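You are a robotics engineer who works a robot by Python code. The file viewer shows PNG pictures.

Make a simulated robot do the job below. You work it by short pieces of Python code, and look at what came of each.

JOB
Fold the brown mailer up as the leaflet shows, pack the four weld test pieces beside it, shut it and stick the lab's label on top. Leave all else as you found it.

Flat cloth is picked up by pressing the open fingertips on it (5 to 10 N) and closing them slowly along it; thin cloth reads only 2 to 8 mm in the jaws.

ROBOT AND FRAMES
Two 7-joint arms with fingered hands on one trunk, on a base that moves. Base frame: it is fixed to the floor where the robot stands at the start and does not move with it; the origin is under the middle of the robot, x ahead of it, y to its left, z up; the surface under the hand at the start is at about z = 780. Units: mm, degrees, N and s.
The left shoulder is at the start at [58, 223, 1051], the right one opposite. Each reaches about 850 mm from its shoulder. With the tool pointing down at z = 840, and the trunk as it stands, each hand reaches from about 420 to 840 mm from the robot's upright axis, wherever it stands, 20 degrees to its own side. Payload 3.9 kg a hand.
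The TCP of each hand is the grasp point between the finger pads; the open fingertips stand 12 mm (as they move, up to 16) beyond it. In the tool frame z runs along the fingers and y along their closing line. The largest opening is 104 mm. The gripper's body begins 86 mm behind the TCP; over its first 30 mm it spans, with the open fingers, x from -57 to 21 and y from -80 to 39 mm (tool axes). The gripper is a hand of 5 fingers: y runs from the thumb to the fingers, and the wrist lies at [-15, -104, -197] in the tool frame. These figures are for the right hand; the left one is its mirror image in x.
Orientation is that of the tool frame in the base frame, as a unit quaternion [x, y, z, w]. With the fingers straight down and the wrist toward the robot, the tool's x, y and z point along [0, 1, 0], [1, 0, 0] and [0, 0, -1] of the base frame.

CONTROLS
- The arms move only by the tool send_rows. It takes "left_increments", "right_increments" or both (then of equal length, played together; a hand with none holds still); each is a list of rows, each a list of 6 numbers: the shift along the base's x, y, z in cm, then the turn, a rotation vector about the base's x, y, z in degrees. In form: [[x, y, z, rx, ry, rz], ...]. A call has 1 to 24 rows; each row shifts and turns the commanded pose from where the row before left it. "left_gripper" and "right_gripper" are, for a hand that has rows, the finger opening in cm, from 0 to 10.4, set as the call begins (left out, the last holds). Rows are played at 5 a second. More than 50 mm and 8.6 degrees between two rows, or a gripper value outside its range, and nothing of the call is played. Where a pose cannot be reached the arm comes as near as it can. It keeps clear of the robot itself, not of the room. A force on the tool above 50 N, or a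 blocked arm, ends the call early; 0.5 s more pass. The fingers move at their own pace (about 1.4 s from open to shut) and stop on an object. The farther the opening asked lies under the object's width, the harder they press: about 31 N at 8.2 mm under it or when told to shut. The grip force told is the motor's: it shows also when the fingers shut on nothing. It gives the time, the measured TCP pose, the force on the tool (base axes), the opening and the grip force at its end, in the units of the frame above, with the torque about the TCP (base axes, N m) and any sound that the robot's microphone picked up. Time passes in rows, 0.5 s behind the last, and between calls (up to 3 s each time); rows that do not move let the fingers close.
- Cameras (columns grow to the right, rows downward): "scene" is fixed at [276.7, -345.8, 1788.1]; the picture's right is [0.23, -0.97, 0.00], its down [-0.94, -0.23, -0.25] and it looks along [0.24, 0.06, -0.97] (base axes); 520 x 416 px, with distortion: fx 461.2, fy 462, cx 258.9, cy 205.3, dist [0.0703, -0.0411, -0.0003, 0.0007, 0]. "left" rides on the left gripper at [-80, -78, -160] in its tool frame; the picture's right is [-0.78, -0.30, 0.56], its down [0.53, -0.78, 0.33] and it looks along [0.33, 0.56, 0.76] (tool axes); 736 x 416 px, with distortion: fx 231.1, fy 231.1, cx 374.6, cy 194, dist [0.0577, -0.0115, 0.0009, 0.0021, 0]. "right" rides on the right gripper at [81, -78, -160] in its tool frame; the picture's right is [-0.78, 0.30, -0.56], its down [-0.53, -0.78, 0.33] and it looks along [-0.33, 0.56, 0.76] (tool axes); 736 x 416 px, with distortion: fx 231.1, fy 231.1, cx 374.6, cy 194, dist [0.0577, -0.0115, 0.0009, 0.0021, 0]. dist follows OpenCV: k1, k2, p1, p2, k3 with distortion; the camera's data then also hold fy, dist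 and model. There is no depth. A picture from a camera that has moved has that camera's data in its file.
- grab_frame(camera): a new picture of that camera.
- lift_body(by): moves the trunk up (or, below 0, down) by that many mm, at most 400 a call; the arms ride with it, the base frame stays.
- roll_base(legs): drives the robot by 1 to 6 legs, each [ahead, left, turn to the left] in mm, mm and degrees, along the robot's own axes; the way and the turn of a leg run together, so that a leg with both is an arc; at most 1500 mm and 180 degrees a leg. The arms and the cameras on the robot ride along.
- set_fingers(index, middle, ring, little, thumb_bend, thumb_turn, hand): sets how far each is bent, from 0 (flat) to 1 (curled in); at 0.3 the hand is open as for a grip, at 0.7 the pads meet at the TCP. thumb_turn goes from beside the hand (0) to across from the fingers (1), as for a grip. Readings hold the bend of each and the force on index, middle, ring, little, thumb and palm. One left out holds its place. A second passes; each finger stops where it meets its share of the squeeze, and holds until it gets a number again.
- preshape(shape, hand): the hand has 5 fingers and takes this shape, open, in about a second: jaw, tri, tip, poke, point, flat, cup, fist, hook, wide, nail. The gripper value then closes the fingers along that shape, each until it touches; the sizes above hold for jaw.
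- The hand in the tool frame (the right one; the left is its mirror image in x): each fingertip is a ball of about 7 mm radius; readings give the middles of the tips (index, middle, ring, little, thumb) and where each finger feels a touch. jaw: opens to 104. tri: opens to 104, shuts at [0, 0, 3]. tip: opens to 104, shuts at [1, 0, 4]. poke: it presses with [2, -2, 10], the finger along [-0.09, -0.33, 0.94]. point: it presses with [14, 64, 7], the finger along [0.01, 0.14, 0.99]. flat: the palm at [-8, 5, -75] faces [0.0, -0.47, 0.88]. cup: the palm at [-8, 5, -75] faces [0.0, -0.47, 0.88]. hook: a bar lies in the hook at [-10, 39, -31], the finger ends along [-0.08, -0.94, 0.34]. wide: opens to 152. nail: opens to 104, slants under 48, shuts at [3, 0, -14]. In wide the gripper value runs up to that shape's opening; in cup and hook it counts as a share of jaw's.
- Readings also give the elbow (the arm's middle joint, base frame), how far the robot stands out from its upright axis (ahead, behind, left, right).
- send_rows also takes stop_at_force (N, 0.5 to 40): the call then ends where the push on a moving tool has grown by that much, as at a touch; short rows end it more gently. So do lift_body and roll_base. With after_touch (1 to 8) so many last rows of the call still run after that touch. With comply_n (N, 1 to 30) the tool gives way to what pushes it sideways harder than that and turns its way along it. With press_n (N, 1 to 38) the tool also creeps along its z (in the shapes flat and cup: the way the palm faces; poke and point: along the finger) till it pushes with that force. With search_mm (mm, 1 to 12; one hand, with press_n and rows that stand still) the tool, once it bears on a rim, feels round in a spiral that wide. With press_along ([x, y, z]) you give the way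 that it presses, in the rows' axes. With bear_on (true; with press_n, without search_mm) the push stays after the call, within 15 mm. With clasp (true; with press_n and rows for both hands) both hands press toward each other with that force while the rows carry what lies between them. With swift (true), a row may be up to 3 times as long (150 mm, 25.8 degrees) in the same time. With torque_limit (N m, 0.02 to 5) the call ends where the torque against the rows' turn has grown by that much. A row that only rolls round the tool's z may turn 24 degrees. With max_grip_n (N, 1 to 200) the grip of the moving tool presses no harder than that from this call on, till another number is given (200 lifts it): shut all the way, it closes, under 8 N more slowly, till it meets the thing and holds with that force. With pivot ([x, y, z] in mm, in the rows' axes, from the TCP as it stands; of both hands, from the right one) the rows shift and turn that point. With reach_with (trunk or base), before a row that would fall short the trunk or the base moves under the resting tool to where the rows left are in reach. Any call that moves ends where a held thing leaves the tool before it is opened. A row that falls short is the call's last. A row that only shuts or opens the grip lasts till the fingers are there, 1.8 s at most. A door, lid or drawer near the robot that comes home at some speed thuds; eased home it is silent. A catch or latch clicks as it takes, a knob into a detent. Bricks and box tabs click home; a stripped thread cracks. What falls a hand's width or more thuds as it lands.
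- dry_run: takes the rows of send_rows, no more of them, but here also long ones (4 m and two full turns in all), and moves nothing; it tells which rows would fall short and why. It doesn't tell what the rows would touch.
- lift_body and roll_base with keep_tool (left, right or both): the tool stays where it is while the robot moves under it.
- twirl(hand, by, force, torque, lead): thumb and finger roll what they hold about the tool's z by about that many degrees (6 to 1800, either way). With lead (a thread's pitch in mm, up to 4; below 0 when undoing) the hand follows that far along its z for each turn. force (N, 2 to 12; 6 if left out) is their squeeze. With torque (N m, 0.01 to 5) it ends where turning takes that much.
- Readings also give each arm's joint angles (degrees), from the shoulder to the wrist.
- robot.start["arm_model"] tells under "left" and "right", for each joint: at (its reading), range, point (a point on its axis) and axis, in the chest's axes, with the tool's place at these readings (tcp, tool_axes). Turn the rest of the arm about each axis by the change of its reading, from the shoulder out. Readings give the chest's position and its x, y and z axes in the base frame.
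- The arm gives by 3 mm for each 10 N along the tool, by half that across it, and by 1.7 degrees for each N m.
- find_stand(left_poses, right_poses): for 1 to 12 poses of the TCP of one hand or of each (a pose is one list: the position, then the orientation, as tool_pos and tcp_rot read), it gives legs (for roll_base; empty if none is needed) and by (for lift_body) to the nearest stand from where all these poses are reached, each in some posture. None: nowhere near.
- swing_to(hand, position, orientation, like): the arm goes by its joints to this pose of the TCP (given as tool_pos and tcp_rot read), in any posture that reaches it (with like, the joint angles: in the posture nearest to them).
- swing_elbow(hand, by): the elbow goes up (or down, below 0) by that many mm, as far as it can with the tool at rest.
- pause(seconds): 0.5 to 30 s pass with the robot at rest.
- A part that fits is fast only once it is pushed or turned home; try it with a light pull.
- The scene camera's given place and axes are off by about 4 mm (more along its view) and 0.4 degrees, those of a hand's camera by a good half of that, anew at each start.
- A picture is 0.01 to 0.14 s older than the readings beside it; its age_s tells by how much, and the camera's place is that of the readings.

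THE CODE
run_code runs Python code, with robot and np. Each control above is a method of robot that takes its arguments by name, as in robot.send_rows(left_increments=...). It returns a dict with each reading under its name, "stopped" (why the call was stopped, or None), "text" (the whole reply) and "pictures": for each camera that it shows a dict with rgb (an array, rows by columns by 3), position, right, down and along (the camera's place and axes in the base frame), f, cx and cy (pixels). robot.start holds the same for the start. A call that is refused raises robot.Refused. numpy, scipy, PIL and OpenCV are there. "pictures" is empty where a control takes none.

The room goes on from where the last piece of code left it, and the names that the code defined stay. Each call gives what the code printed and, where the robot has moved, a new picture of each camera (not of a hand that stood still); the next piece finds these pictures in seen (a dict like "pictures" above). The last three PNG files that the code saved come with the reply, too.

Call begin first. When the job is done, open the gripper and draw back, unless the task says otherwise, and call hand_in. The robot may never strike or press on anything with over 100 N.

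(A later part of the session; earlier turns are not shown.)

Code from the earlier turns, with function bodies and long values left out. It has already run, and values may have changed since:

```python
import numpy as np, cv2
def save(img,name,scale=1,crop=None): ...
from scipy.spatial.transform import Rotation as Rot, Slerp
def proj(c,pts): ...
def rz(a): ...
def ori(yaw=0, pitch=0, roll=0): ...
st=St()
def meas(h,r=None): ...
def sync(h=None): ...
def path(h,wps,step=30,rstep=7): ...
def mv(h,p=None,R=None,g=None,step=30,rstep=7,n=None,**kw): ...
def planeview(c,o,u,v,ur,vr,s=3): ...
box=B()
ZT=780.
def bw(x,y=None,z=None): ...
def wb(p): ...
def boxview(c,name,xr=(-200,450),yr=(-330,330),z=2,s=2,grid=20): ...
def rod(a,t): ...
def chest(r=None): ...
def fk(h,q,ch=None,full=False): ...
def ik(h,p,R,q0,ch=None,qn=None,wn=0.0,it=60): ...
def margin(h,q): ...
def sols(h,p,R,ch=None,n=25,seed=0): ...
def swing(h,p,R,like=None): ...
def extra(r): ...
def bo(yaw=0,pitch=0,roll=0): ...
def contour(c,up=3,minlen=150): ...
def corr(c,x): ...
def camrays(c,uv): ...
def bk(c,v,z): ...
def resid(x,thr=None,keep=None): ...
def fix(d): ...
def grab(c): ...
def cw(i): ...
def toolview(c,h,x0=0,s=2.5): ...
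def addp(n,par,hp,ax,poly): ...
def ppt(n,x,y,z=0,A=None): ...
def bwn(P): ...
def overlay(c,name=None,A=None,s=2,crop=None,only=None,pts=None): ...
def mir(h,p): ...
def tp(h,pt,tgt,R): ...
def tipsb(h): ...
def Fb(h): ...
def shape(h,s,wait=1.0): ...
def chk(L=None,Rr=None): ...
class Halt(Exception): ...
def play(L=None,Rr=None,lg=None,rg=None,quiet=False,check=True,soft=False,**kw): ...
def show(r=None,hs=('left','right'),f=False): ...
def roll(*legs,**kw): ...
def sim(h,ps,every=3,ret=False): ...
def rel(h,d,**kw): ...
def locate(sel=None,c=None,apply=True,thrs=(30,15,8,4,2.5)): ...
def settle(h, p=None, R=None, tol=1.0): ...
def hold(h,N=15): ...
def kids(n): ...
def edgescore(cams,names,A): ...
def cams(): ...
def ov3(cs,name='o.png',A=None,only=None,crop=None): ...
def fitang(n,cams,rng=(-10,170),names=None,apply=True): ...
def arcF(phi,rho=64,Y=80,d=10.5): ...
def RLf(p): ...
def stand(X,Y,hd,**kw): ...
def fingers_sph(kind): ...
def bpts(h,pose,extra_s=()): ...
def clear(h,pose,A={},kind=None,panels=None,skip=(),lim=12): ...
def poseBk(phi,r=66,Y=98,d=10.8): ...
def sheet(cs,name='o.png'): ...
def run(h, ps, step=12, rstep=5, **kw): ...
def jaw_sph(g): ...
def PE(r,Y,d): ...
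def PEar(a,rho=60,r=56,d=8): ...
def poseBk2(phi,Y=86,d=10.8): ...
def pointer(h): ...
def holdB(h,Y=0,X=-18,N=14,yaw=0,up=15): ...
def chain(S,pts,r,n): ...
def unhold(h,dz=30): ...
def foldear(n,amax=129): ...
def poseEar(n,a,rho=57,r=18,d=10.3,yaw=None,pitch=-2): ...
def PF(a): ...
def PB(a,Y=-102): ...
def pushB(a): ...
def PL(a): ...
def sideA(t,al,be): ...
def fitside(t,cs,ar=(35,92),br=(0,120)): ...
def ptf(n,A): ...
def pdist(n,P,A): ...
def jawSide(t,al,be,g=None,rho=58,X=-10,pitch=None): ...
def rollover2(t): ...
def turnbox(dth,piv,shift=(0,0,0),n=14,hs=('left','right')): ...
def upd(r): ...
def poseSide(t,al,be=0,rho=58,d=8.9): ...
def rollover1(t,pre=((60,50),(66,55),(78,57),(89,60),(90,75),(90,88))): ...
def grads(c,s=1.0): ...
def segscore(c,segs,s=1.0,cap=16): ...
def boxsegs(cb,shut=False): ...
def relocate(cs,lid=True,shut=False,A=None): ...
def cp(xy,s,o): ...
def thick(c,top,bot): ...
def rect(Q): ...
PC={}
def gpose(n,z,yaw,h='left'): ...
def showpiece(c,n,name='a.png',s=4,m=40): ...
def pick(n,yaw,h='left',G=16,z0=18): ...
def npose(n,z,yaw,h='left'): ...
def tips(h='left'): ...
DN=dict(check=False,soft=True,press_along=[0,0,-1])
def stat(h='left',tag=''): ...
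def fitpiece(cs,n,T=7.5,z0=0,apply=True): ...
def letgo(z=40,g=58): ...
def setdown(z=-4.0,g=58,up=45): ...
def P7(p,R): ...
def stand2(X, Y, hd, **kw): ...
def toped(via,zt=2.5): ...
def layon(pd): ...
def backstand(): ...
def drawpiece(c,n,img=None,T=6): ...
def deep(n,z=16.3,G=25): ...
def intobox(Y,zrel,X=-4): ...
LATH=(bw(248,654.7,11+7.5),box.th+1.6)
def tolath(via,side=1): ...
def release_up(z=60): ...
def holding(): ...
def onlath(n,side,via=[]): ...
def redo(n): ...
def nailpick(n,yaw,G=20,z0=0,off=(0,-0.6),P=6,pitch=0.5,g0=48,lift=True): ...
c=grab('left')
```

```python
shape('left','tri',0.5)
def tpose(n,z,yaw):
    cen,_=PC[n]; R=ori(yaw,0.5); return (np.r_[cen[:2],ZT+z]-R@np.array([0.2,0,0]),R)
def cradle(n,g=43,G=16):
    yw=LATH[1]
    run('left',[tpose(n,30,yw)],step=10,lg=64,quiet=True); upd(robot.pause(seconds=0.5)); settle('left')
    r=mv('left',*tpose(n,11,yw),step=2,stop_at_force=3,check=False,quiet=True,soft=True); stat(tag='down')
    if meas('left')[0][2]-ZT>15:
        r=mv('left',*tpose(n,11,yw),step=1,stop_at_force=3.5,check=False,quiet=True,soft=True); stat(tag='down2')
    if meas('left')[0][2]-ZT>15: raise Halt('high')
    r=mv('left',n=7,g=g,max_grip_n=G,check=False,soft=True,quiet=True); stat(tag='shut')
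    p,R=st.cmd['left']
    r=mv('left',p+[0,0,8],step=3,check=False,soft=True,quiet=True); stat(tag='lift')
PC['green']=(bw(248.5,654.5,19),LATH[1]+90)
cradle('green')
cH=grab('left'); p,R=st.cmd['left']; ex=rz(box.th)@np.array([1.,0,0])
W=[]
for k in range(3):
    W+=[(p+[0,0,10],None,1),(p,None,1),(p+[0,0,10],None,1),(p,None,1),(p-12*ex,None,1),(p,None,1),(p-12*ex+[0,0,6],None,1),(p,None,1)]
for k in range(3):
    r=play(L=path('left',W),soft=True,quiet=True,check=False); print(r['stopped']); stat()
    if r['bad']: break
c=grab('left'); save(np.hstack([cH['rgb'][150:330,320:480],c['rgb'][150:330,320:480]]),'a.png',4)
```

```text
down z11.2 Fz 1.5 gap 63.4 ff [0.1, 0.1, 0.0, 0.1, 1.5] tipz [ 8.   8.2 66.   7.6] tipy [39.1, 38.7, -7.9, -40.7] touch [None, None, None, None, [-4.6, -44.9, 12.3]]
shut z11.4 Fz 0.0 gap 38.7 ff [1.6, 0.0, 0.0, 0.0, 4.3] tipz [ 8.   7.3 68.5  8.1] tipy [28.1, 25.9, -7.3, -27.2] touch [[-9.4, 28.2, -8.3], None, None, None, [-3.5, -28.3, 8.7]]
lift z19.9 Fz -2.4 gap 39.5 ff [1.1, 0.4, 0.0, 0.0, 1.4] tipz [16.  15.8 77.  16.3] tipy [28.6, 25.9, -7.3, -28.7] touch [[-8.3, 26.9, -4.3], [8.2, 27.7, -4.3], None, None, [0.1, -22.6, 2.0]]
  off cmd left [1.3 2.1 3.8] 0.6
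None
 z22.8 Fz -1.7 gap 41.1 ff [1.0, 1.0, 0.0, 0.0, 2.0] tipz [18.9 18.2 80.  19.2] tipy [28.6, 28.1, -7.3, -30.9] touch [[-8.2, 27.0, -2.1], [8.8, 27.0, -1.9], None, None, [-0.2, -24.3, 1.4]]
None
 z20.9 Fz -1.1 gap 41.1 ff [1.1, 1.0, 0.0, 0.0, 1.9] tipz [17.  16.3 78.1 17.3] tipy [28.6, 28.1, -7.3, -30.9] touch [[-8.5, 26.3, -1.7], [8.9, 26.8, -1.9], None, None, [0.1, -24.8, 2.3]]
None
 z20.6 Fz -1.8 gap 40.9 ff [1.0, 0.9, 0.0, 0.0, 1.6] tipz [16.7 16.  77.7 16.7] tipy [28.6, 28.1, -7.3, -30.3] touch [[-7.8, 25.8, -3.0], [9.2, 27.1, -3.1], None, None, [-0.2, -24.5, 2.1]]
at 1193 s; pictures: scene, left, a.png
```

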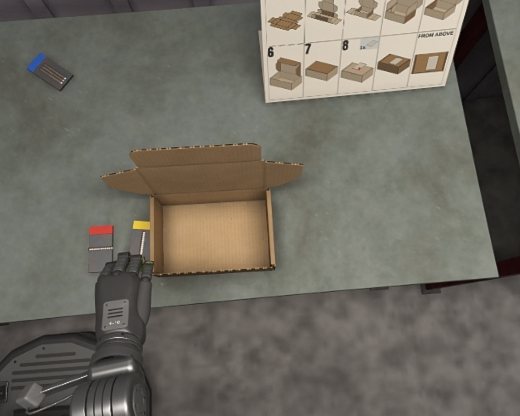

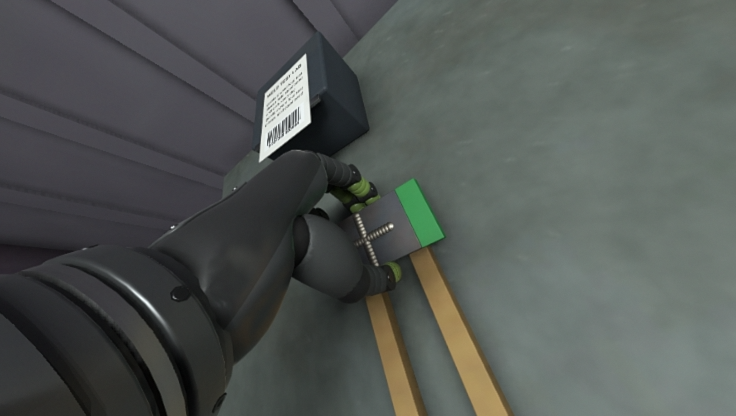

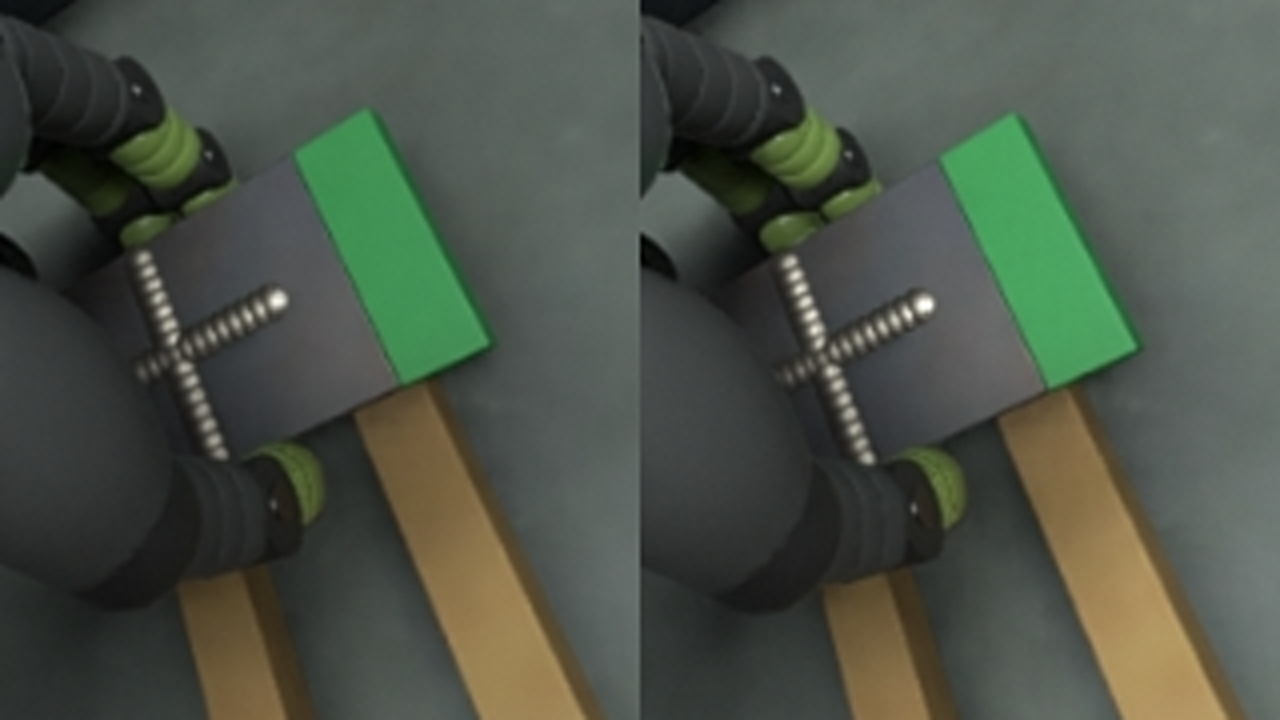

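```python
from scipy.optimize import least_squares
save(c['rgb'],'a.png',8,(335,165,460,285))
def inhand(c,pts_px,pts_pl):
    p,R=meas('left')
    def f(x):
        Q=np.array(pts_pl,float)@Rot.from_rotvec(np.radians(x[3:])).as_matrix().T+x[:3]
        return (proj(c,Q@R.T+p)-np.array(pts_px)).ravel()
    s=least_squares(f,np.array([0,0,-8,0,0,0.])); print(np.round(s.x,1),np.round(s.fun,1)); return s.x
print(st.r['left_force'], st.r['left_ft_torque'])
upd(robot.pause(seconds=3)); stat(); print(st.r['left_force'], st.r['left_ft_torque'])
```

```text
[-0.8, 0.4, -1.8] [-0.03, 0.05, -0.02]
 z20.9 Fz -2.0 gap 40.9 ff [1.2, 0.9, 0.2, 0.0, 1.7] tipz [17.  16.3 78.  17. ] tipy [28.6, 28.1, -7.3, -30.3] touch [[-8.8, 25.9, -3.3], [9.3, 27.3, -3.2], None, None, [-0.7, -24.2, 2.6]]
[0.0, -0.1, -2.0] [0.01, 0.03, 0.01]
at 1196 s; pictures: scene, a.png
```

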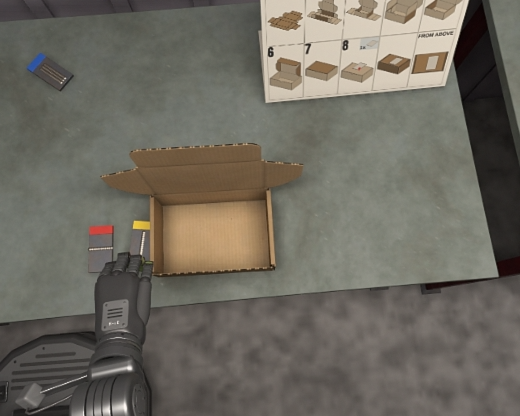

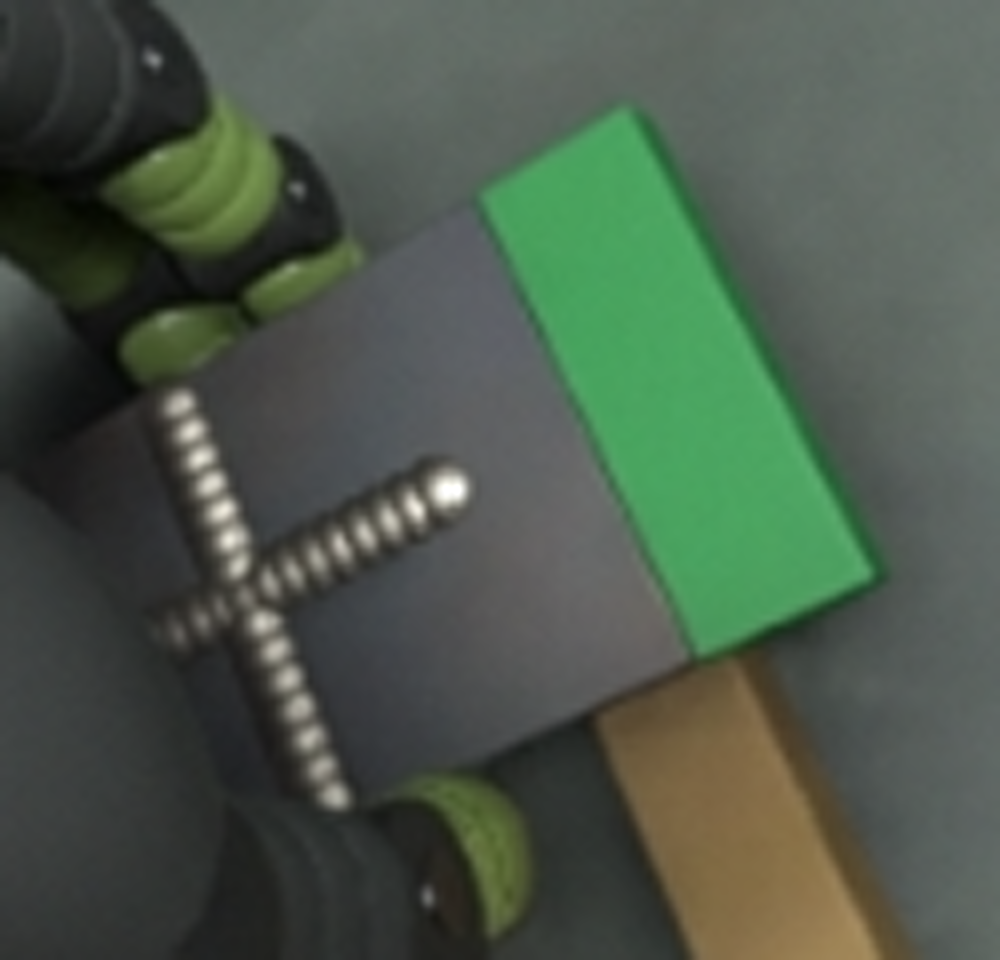

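```python
sync('left'); p,R=st.cmd['left']
r=mv('left',np.r_[p[:2],ZT+15],n=3,check=False,soft=True,quiet=True)
for g in (46,52,64): r=mv('left',n=3,g=g,check=False,soft=True,quiet=True)
run('left',[(np.r_[p[:2],ZT+62],None)],step=12,quiet=True); settle('left')
c=grab('left'); fitpiece([c],'green',z0=11.3); showpiece(c,'green','b.png'); print(wb(PC['green'][0]),PC['green'][1]-box.th)
def sidegrip(n,zb=11.3,G=25,dz=3.0,yw=None):
    yw=PC[n][1]-90 if yw is None else yw
    q=tpose(n,zb+dz+3.9,yw); q=(q[0],ori(yw,0.3))
    run('left',[(q[0]+[0,0,14],q[1])],step=10,lg=64,quiet=True); settle('left')
    mv('left',*q,step=4,quiet=True,check=False); settle('left',*q,tol=0.6); stat(tag='at')
    r=mv('left',n=7,g=0,max_grip_n=G,check=False,soft=True,quiet=True); stat(tag='shut')
    p,R=st.cmd['left']
    r=mv('left',p+[0,0,9],step=3,check=False,soft=True,quiet=True); stat(tag='lift')
sidegrip('green')
IM=[grab('left')]; p,R=st.cmd['left']
W=[]
for k in range(3):
    W+=[(p+[0,0,10],None,1),(p,None,1),(p+[0,0,10],None,1),(p,None,1),(p-12*ex,None,1),(p,None,1),(p-12*ex+[0,0,6],None,1),(p,None,1)]
for k in range(6):
    r=play(L=path('left',W),soft=True,quiet=True,check=False); stat()
    if r['bad']: break
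    if k%2: IM.append(grab('left'))
save(np.hstack([i['rgb'][160:310,335:465] for i in IM]),'a.png',3.5)
```

```text
fit green [ 0.6  0.4 -1.7]
[249.18623856 654.70736943  18.8       ] 89.9069537338354
at z18.0 Fz -0.5 gap 67.0 ff [0.0, 0.1, 0.0, 0.0, 0.0] tipz [13.2 14.7 74.4 15. ] tipy [38.9, 38.6, -6.8, -40.0] touch []
shut z17.8 Fz -0.1 gap 40.1 ff [12.8, 10.9, 0.0, 0.0, 24.2] tipz [14.3 13.8 82.8 14.7] tipy [29.0, 29.7, -5.9, -28.6] touch [[-9.3, 24.7, 4.0], [9.0, 24.6, 2.4], None, None, [0.0, -25.3, 3.2]]
lift z26.4 Fz -2.8 gap 40.0 ff [12.8, 10.8, 0.1, 0.0, 23.7] tipz [22.8 22.3 92.8 23.4] tipy [29.0, 29.7, -4.3, -28.6] touch [[-8.6, 24.5, 3.8], [8.5, 25.2, 4.0], None, None, [-0.5, -25.5, 3.2]]
 z27.6 Fz -3.4 gap 39.8 ff [12.9, 10.6, 0.1, 0.0, 23.7] tipz [23.6 23.6 94.  24.6] tipy [29.5, 30.2, -4.3, -28.6] touch [[-7.1, 24.9, 4.3], [7.3, 24.7, 4.5], None, None, [0.0, -25.4, 3.2]]
 z26.6 Fz -2.2 gap 39.6 ff [13.3, 11.5, 0.1, 0.1, 24.8] tipz [23.4 22.3 93.  24.4] tipy [28.8, 29.1, -4.3, -30.2] touch [[-9.2, 25.0, 4.4], [8.8, 24.6, 3.9], None, None, [0.2, -24.8, 3.7]]
 z24.9 Fz -3.9 gap 39.5 ff [13.3, 11.5, 0.0, 0.1, 24.7] tipz [21.6 20.6 91.3 22.8] tipy [28.8, 29.1, -4.3, -30.2] touch [[-9.0, 25.3, 4.1], [8.9, 25.6, 3.9], None, None, [0.3, -25.0, 3.7]]
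 z25.4 Fz -3.2 gap 39.5 ff [13.2, 11.5, 0.0, 0.0, 24.6] tipz [22.2 21.1 91.8 23.2] tipy [28.8, 29.1, -4.3, -30.2] touch [[-8.9, 25.5, 4.2], [9.3, 24.7, 4.7], None, None, [0.2, -25.2, 2.7]]
 z26.0 Fz -3.5 gap 39.6 ff [13.4, 11.7, 0.0, 0.0, 24.9] tipz [22.7 21.9 92.4 23.9] tipy [28.8, 29.3, -4.3, -30.2] touch [[-9.4, 25.2, 3.4], [8.2, 24.6, 4.0], None, None, [-0.1, -25.4, 2.4]]
 z25.8 Fz -3.1 gap 39.1 ff [12.8, 12.1, 0.1, 0.0, 24.8] tipz [22.3 21.7 92.2 23.3] tipy [29.4, 29.3, -4.3, -28.6] touch [[-8.0, 25.2, 3.8], [8.2, 25.0, 3.9], None, None, [0.3, -23.8, 2.6]]
at 1242 s; pictures: scene, left, b.png, a.png
```

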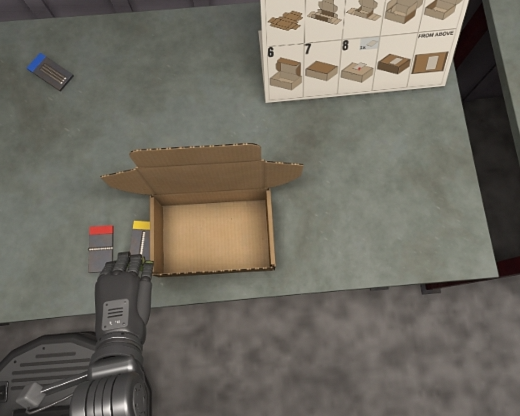

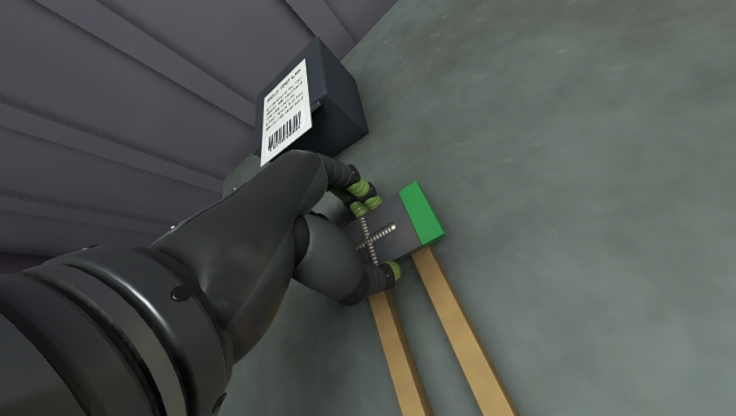

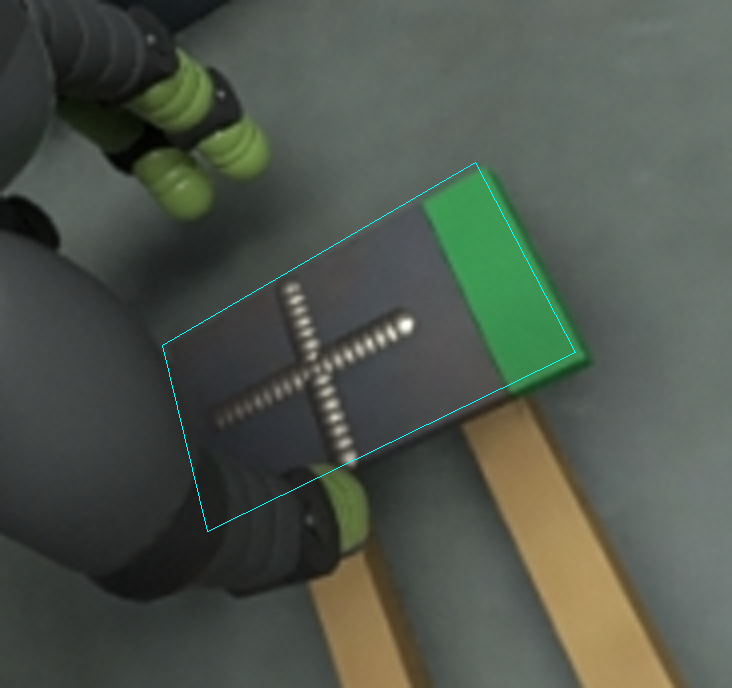

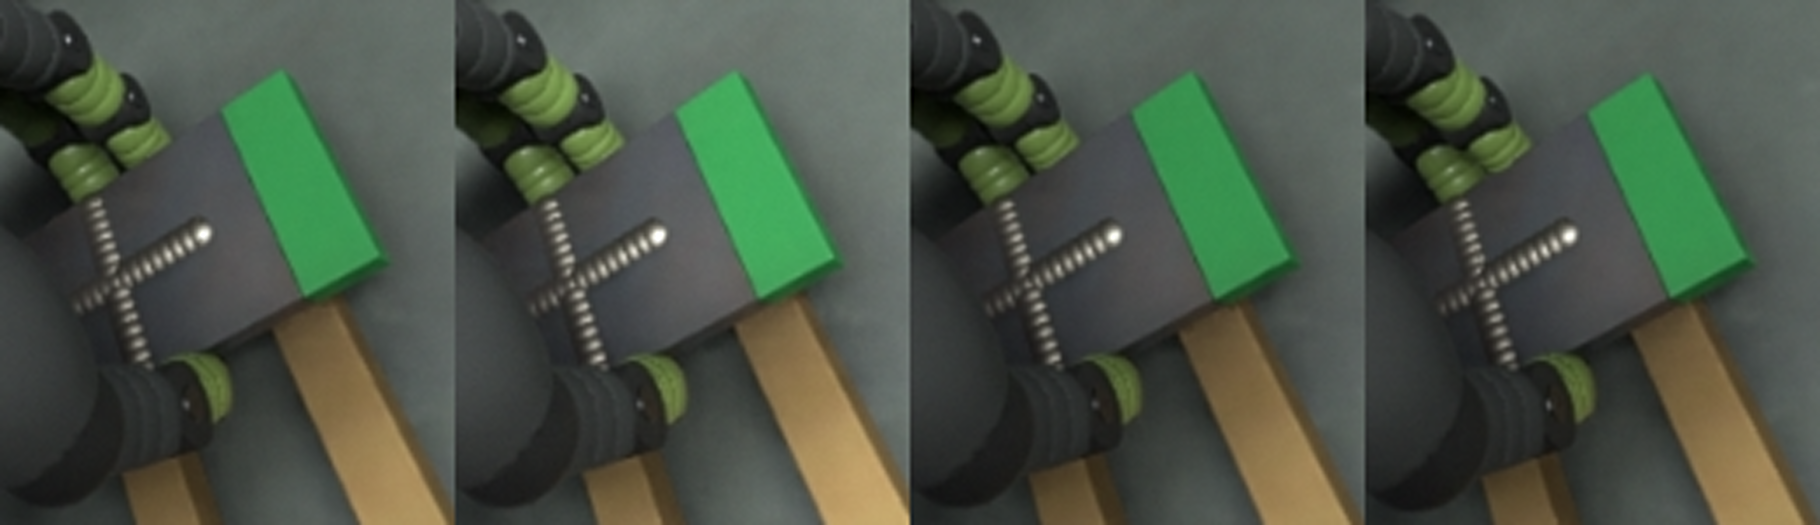

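```python
def firm():
    t=st.r.get('left_touch'); f=st.r['left_fingertips']; ff=st.r['left_finger forces']
    if not t or any(t[i] is None or isinstance(t[i],str) for i in (0,1,4)): return False
    d=[t[i][2]-f[i][2] for i in (0,1,4)]; print('  contact below centre',np.round(d,1),ff[:5]); return max(d)<2.0 and ff[4]>18
def tri_sph(g): return [s for s in jaw_sph(g) if s[2] not in ('ring','lit')]
def intobox(Y,zrel,X=-4):
    R=bo(-90,0.3); p0=wb(st.cmd['left'][0])
    W=[(bw(p0[0],p0[1],110),R),(bw(X,Y,110),R),(bw(X,Y,zrel+8),R),(bw(X,Y,zrel),R,3)]
    ps=path('left',W,24,5)
    r=play(L=ps,quiet=True); stat(tag='low')
def carry():
    p=st.cmd['left'][0]; x,y,a=st.r['robot x, y, heading']; rb=wb([x,y,780]); d=rb-np.array([-513,68,0])
    q=np.array([-5,335,35])+[d[0],d[1],0]
    play(L=path('left',[(np.r_[p[:2],ZT+35],None),(bw(*q),bo(-50,0.3))],25,7),quiet=True)
    r=stand(-513,68,0)
    if r['stopped']: raise Halt('base')
    play(L=path('left',[(bw(-5,335,30),bo(-90,0.3))],25,7),quiet=True); stat(tag='beside')
def openup(zup=115):
    p,R=st.cmd['left']
    for g in (48,54,60): r=mv('left',n=2,g=g,check=False,soft=True,quiet=True)
    stat(tag='open'); run('left',[(np.r_[p[:2],ZT+zup],None)],step=15,quiet=True)
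def renew(n):
    sync('left'); p,R=st.cmd['left']
    r=mv('left',np.r_[p[:2],ZT+18.5],n=3,check=False,soft=True,quiet=True)
    for g in (52,64): r=mv('left',n=3,g=g,check=False,soft=True,quiet=True)
    run('left',[(np.r_[p[:2],ZT+62],None)],step=12,quiet=True); settle('left')
    c=grab('left'); fitpiece([c],n,z0=11.3)
renew('green'); sidegrip('green',yw=LATH[1])
if firm():
    carry()
    if firm(): intobox(-38,16.5)
cs=cams(); sheet(cs)
```

```text
fit green [ 0.1 -0.6  0.7]
  off cmd left [-3.8  3.  -1.5] 0.6
at z17.5 Fz -0.7 gap 63.1 ff [0.0, 0.0, 0.0, 0.0, 0.0] tipz [14.  13.3 72.8 13.6] tipy [38.3, 39.3, -6.9, -40.5] touch []
shut z17.4 Fz 0.3 gap 39.2 ff [12.8, 12.0, 0.0, 0.1, 24.9] tipz [13.3 12.7 81.7 14. ] tipy [27.8, 28.3, -6.1, -30.7] touch [[-7.9, 23.8, 3.0], [9.0, 24.3, 4.3], None, None, [-0.5, -25.9, 2.9]]
lift z28.2 Fz -3.2 gap 38.8 ff [12.6, 11.9, 0.0, 0.1, 24.5] tipz [24.1 23.6 93.6 24.8] tipy [27.8, 28.3, -5.3, -30.7] touch [[-8.1, 23.8, 4.1], [8.5, 24.2, 4.3], None, None, [0.8, -26.3, 3.3]]
  contact below centre [-0.2 -0.5  0.1] [12.6, 11.9, 0.0, 0.1, 24.5]
robot [-96.4, -258.1, 16.9] [-513.   96.    0.] None
beside z31.0 Fz -2.3 gap 37.8 ff [12.0, 13.6, 0.0, 0.0, 25.5] tipz [26.7 27.1 95.5 27.5] tipy [28.0, 28.7, -3.9, -30.8] touch [[-8.7, 23.8, 3.5], [6.9, 23.9, 3.3], None, None, [-0.8, -25.6, 2.8]]
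  contact below centre [-1.  -0.8 -0.5] [12.0, 13.6, 0.0, 0.0, 25.5]
low z18.7 Fz -2.9 gap 37.8 ff [12.4, 13.0, 0.0, 0.0, 25.4] tipz [14.3 14.7 83.2 15.2] tipy [28.0, 28.7, -3.9, -31.1] touch [[-9.6, 24.1, 3.0], [7.9, 23.5, 4.0], None, None, [-0.9, -25.7, 3.2]]
at 1272 s; pictures: scene, right, left, o.png
```

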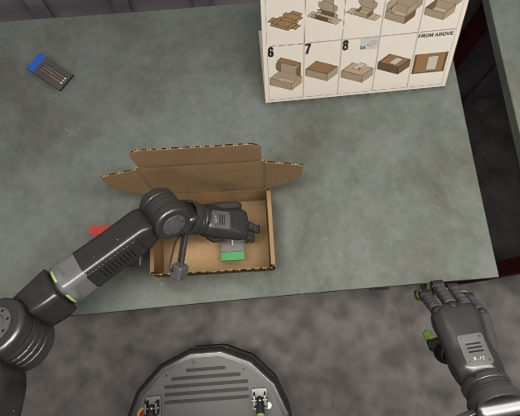

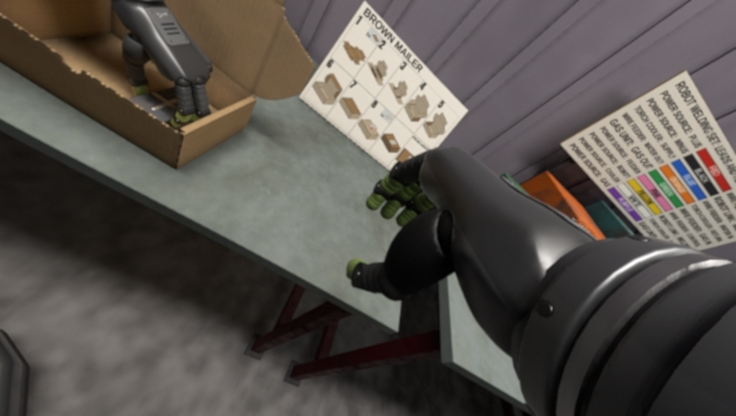

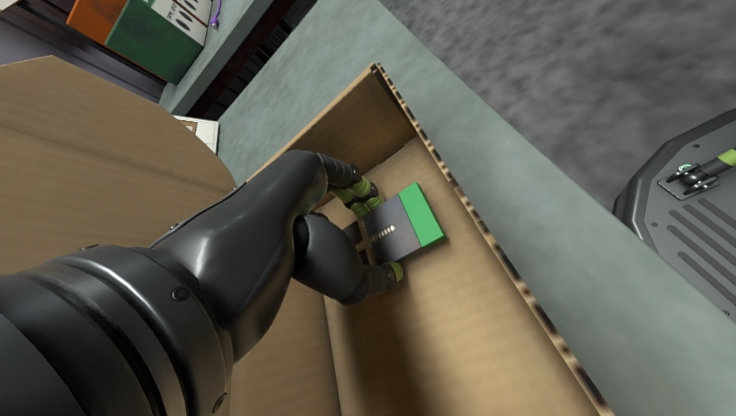

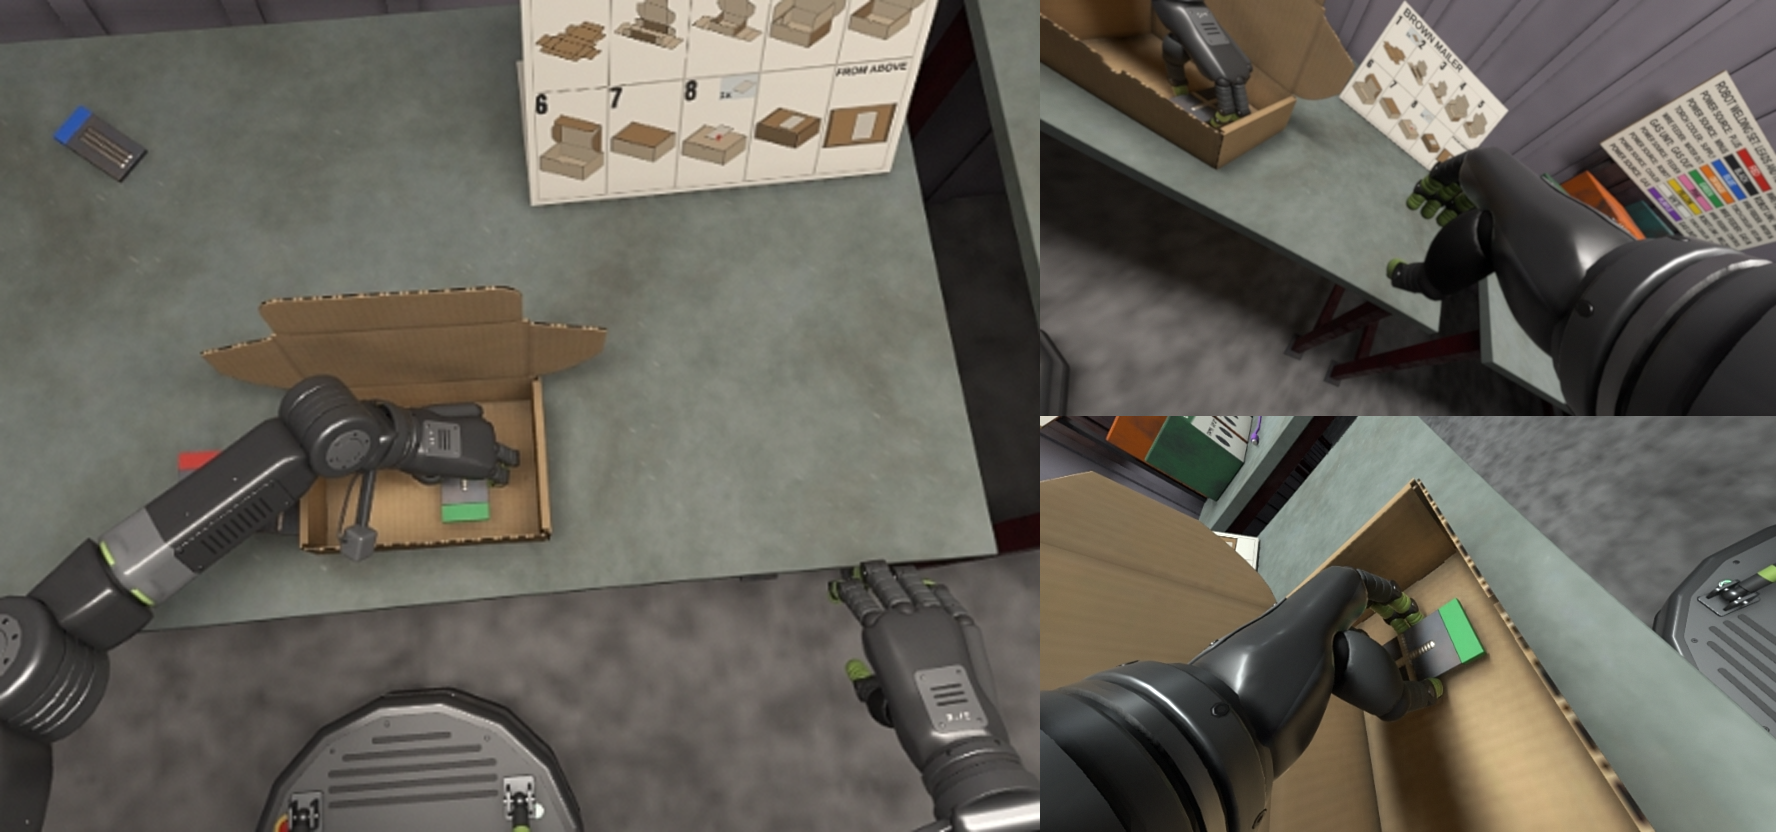

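```python
def lowrelease(zt):
    settle('left'); sync('left'); p,R=st.cmd['left']
    r=mv('left',np.r_[p[:2],ZT+zt],step=1.2,check=False,soft=True,quiet=True); stat(tag='down')
    openup()
sync('left'); lowrelease(15.3)
r=run('left',[(bw(-10,260,125),None)],lg=60,step=25)
cs=cams(); relocate(cs); ov3(cs)
```

```text
down z15.6 Fz -2.7 gap 38.2 ff [13.0, 12.8, 0.0, 0.0, 25.5] tipz [11.2 11.3 80.1 12.1] tipy [28.0, 27.9, -3.9, -31.1] touch [[-9.6, 24.0, 3.9], [9.4, 23.9, 4.6], None, None, [-0.1, -26.2, 3.2]]
open z16.3 Fz -0.3 gap 60.6 ff [0.0, 0.0, 0.0, 0.1, 0.1] tipz [11.7 12.6 72.5 13.8] tipy [36.7, 36.8, -7.2, -37.9] touch []
left B [-11.2 258.3 124.2] Fb [ 0.3 -0.2  1.1] gap 61.0 ff [0.0, 0.1, 0.1, 0.0, 0.1, 0.1] J [76, 43, -69, 84, 106, -75, -55]
relocate [-0.2 -0.2 -0.  -0.3] [ 422.1 -203.5    0. ] 16.6
at 1282 s; pictures: scene, left, o.png
```

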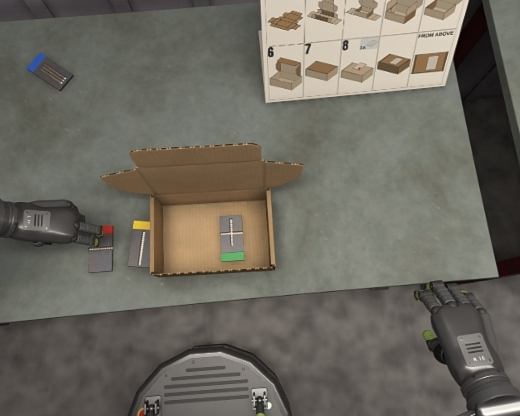

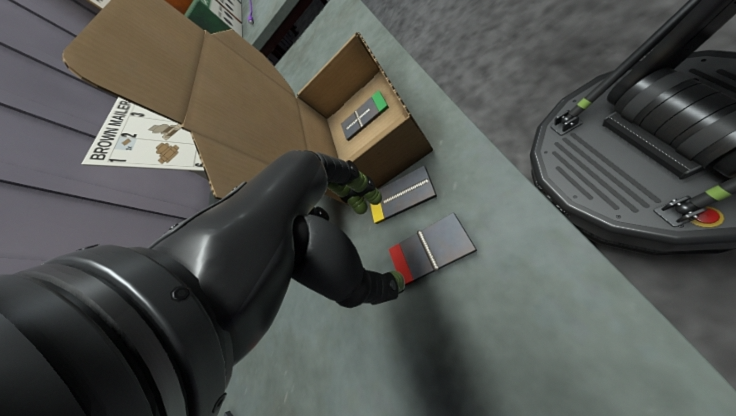

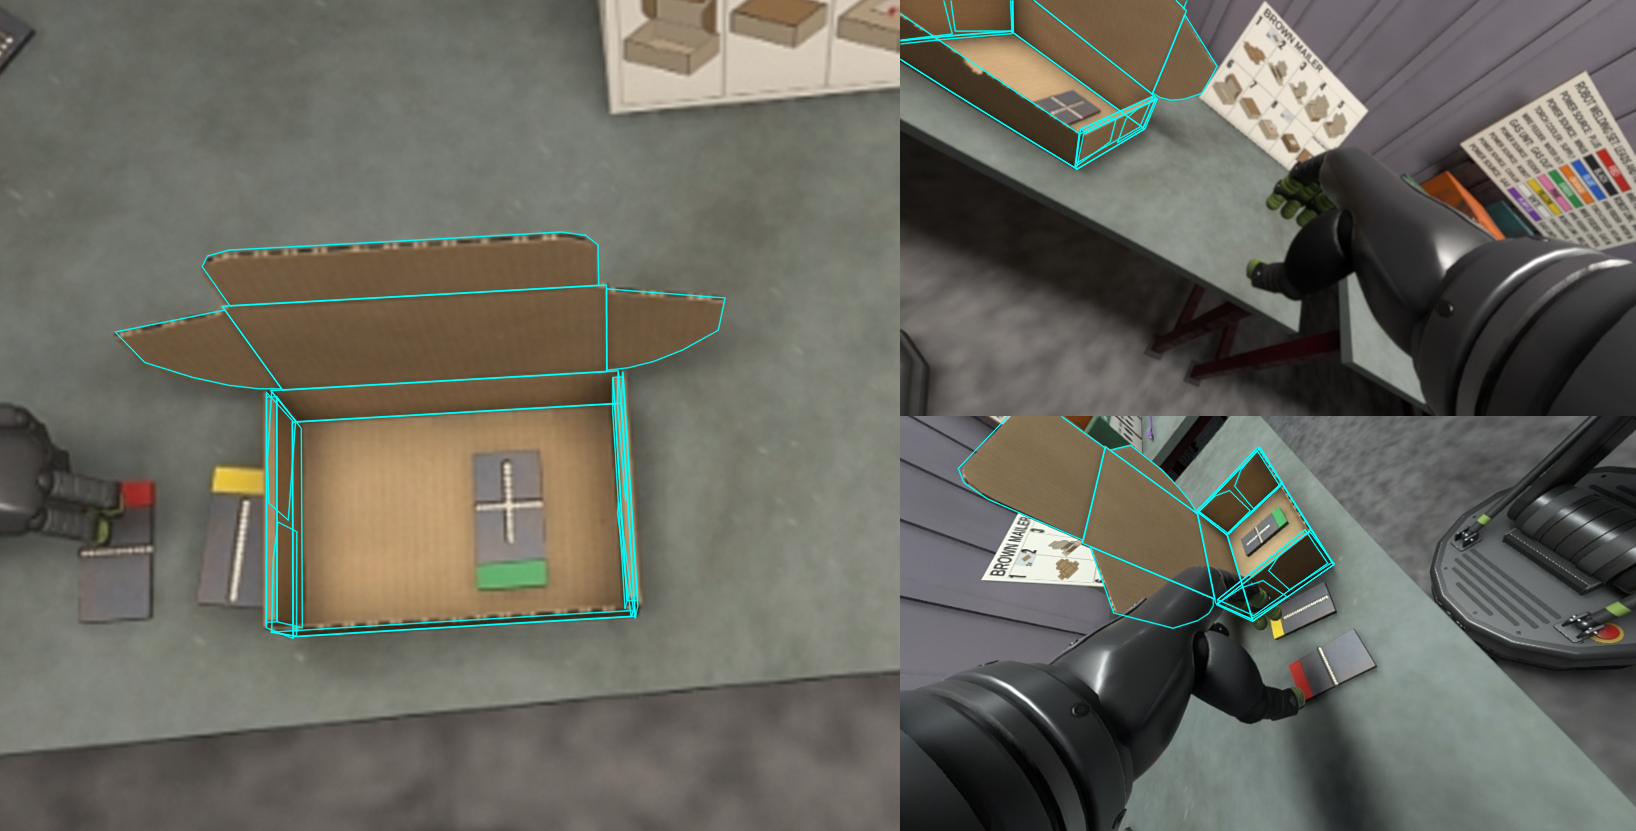

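```python
shape('left','nail',0.5); mv('left',n=2,g=56,quiet=True)
run('left',[(bw(0,330,100),bo(-70,0))],step=25,quiet=True)
stand(-445,320,0,keep_tool='left')
yr=PC['red'][1]+90
r=run('left',[npose('red',45,yr)],step=25,lg=56); settle('left')
c=grab('left'); fitpiece([c],'red'); showpiece(c,'red'); yr=PC['red'][1]+90
via=[(bw(0,330,2.5),bo(-80,0.5)),(bw(130,440,2.5),bo(-35,0.5))]
print(chk(path('left',[npose('red',-6,yr)]+via+[(bw(248,555,2.5),bo(1.6)),(bw(248,655,19),None),(bw(248,655,70),None),(bw(248,655,7),None)],20,6),None))
```

```text
robot [-97.6, -27.7, 17.1] [-448.  317.    0.] None
left B [ -5.5 246.8  44.7] Fb [ 0.3 -0.2  0. ] gap 55.6 ff [0.1, 0.1, 0.0, 0.1, 0.0, 0.0] J [71, 18, -79, 89, 84, -58, -26]
fit red [0.  0.5 1.4]
True
at 1294 s; pictures: scene, right, left, a.png
```

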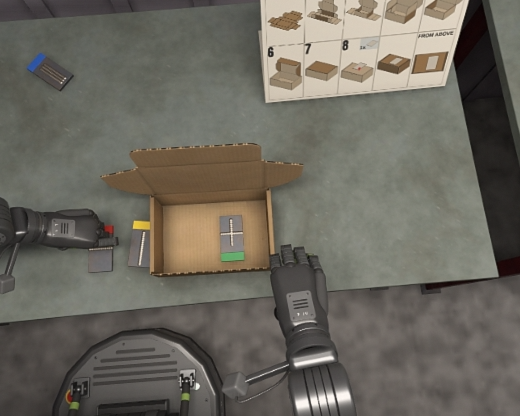

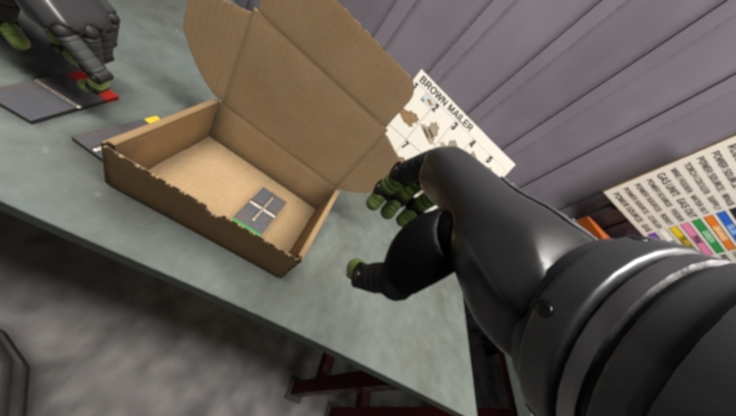

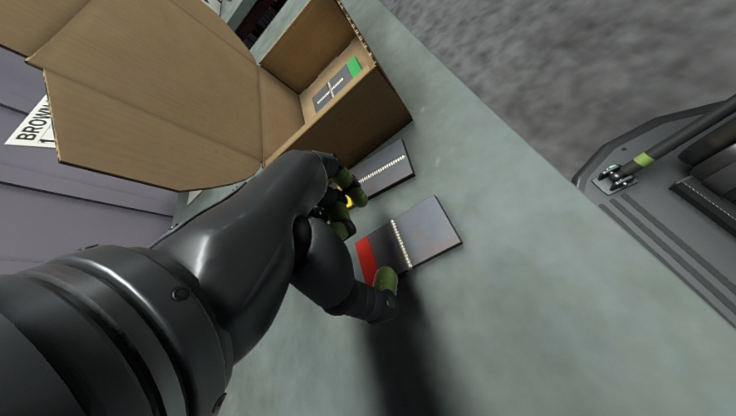

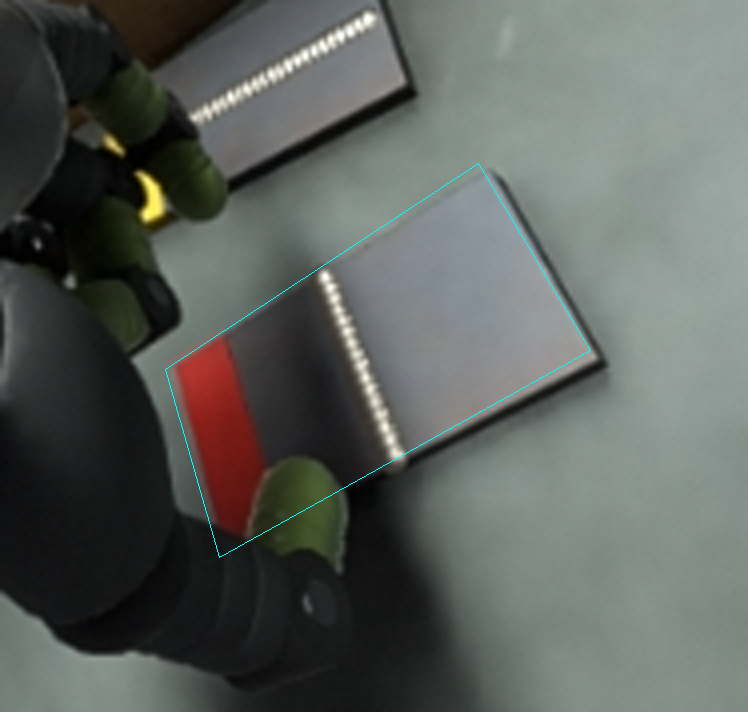

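```python
def nudge(n,a,b,dy=0):
    cen,yw=PC[n]; PC[n]=(cen+rz(yw)@np.array([a,b,0]),yw+dy)
nudge('red',2.3,-0.6,-1.2); showpiece(c,'red','b.png'); yr=PC['red'][1]+90
def lowcarry(n,yaw,via,side=-1):
    nailpick(n,yaw)
    if not holding(): return False
    R=ori(LATH[1],0.5); q=np.r_[(LATH[0]+rz(LATH[1])@np.array([0,side*100,0])+R@np.array([1.0,0,0]))[:2],ZT+2]
    r=play(L=path('left',via+[(q,R)],22,7),soft=True,quiet=True,check=False); print(r['stopped']); stat(tag='carried')
    if r['bad']: return False
    PC[n]=(np.r_[q[:2],ZT+7.5],LATH[1]+90)
    if holding(): return onlath(n,side)
    return False
ok=lowcarry('red',yr,via); print(ok)
c=grab('left'); boxview(c,'t.png',xr=(160,330),yr=(480,730),z=19,s=3.5,grid=10)
```

```text
above z13.8 Fz -0.4 gap 48.3 ff [0.0, 0.0, 0.1, 0.0, 0.1] tipz [27.3 60.5 68.6 27.3] tipy [31.2, -3.9, -6.8, -32.6] touch []
down z-2.7 Fz 0.4 gap 48.3 ff [0.6, 0.1, 0.0, 0.0, 0.2] tipz [10.8 44.  52.1 10.8] tipy [31.2, -3.9, -6.8, -32.6] touch [[-1.2, 24.3, -10.9], None, None, None, None]
press z-6.4 Fz 7.6 gap 48.0 ff [1.2, 0.0, 0.0, 0.1, 7.0] tipz [ 7.4 40.3 48.5  7.2] tipy [32.5, -3.9, -6.8, -32.6] touch [[-1.5, 26.6, -14.0], None, None, None, [1.6, -27.1, -6.8]]
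shut z-6.9 Fz 5.1 gap 44.0 ff [18.5, 0.0, 0.0, 0.1, 24.6] tipz [ 7.4 51.  57.4  8.1] tipy [30.1, -3.5, -6.2, -29.0] touch [[0.4, 25.6, -11.5], None, None, None, [0.3, -23.9, -10.6]]
press z-6.9 Fz 6.6 gap 44.0 ff [18.5, 0.0, 0.0, 0.0, 24.7] tipz [ 7.4 52.  59.   8.1] tipy [30.1, -1.8, -4.2, -29.0] touch [[-0.3, 25.9, -12.3], None, None, None, [0.7, -24.5, -9.4]]
lift z4.5 Fz -2.5 gap 43.2 ff [16.3, 0.1, 0.0, 0.0, 16.6] tipz [19.4 63.3 70.3 16.9] tipy [29.2, -1.8, -4.2, -29.1] touch [[1.3, 25.1, -7.9], None, None, None, [1.0, -25.1, -6.0]]
contact below centre [6.7 6.7]
False
at 1303 s; pictures: scene, left, b.png, t.png
```

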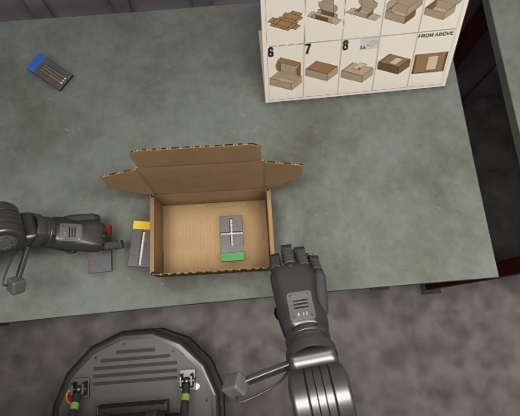

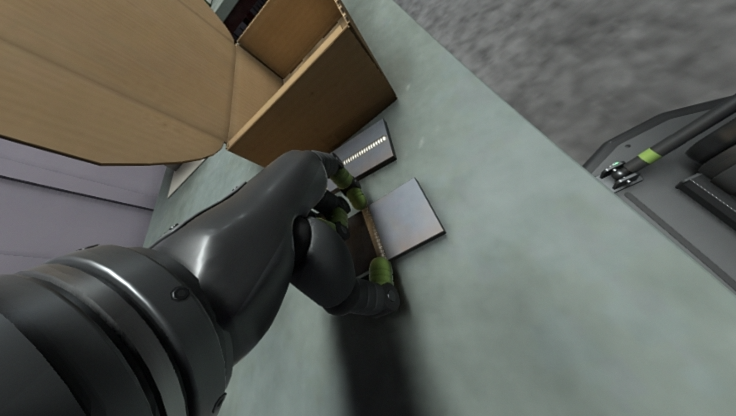

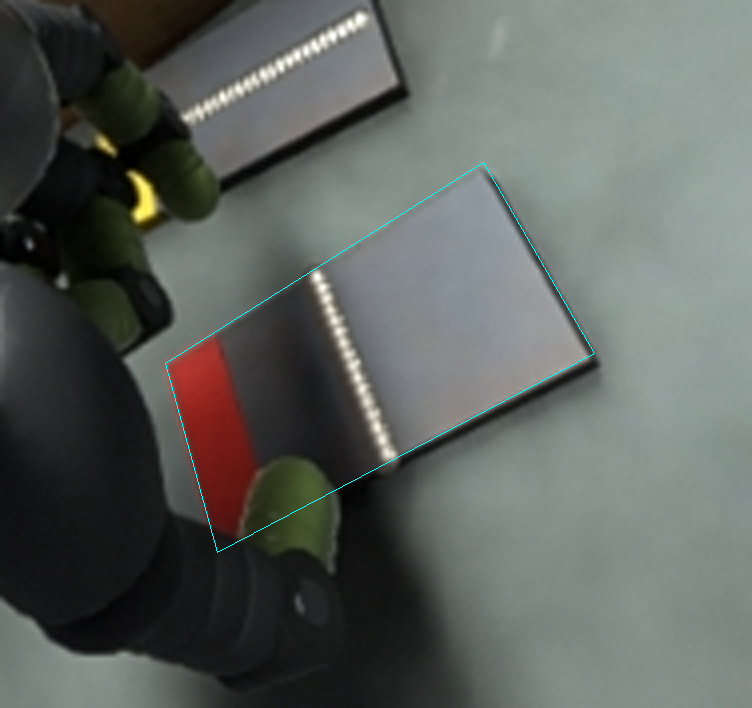

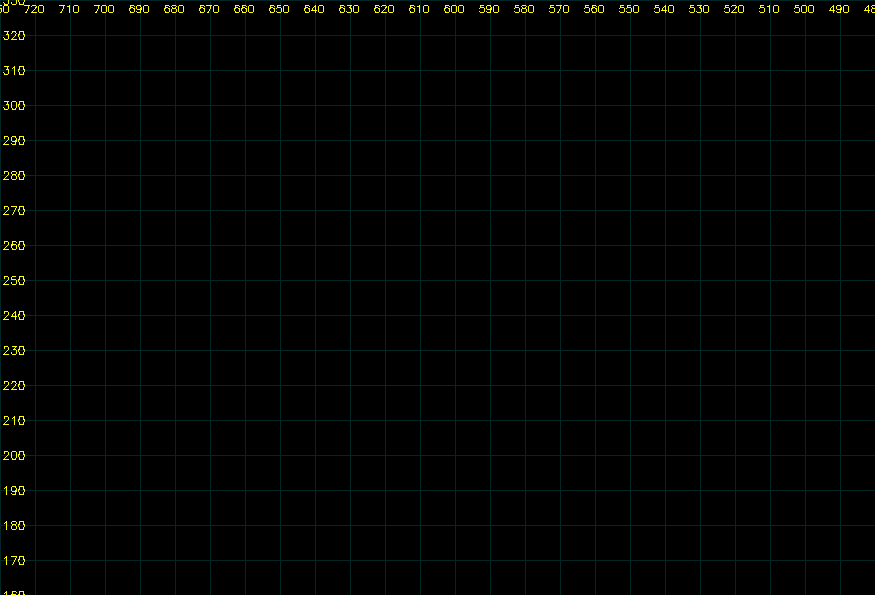

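```python
def slideto(n,via,side=-1,z=0.5):
    R=ori(LATH[1],0.5); q=np.r_[(LATH[0]+rz(LATH[1])@np.array([0,side*100,0])+R@np.array([1.0,0,0]))[:2],ZT+z]
    sync('left'); p=st.cmd['left'][0]
    r=play(L=path('left',[(np.r_[p[:2],ZT+z],None,1)]+[(np.r_[v[0][:2],ZT+z],v[1]) for v in via]+[(q,R)],22,7),soft=True,quiet=True,check=False); print(r['stopped']); stat(tag='carried')
    p,R=meas('left'); PC[n]=(np.r_[p[:2],ZT+7.5],np.degrees(np.arctan2(R[1,0],R[0,0])))
    return not r['bad']
ok=slideto('red',via)
c=redo('red'); showpiece(c,'red')
```

```text
None
carried z0.2 Fz 3.1 gap 43.2 ff [16.8, 0.1, 0.0, 0.0, 19.1] tipz [15.  59.1 66.1 13.7] tipy [29.2, -1.8, -4.2, -29.5] touch [[2.1, 25.1, -8.2], None, None, None, [1.0, -24.1, -7.0]]
fit red [ 2.9 -2.5  1.6]
at 1312 s; pictures: scene, left, a.png
```

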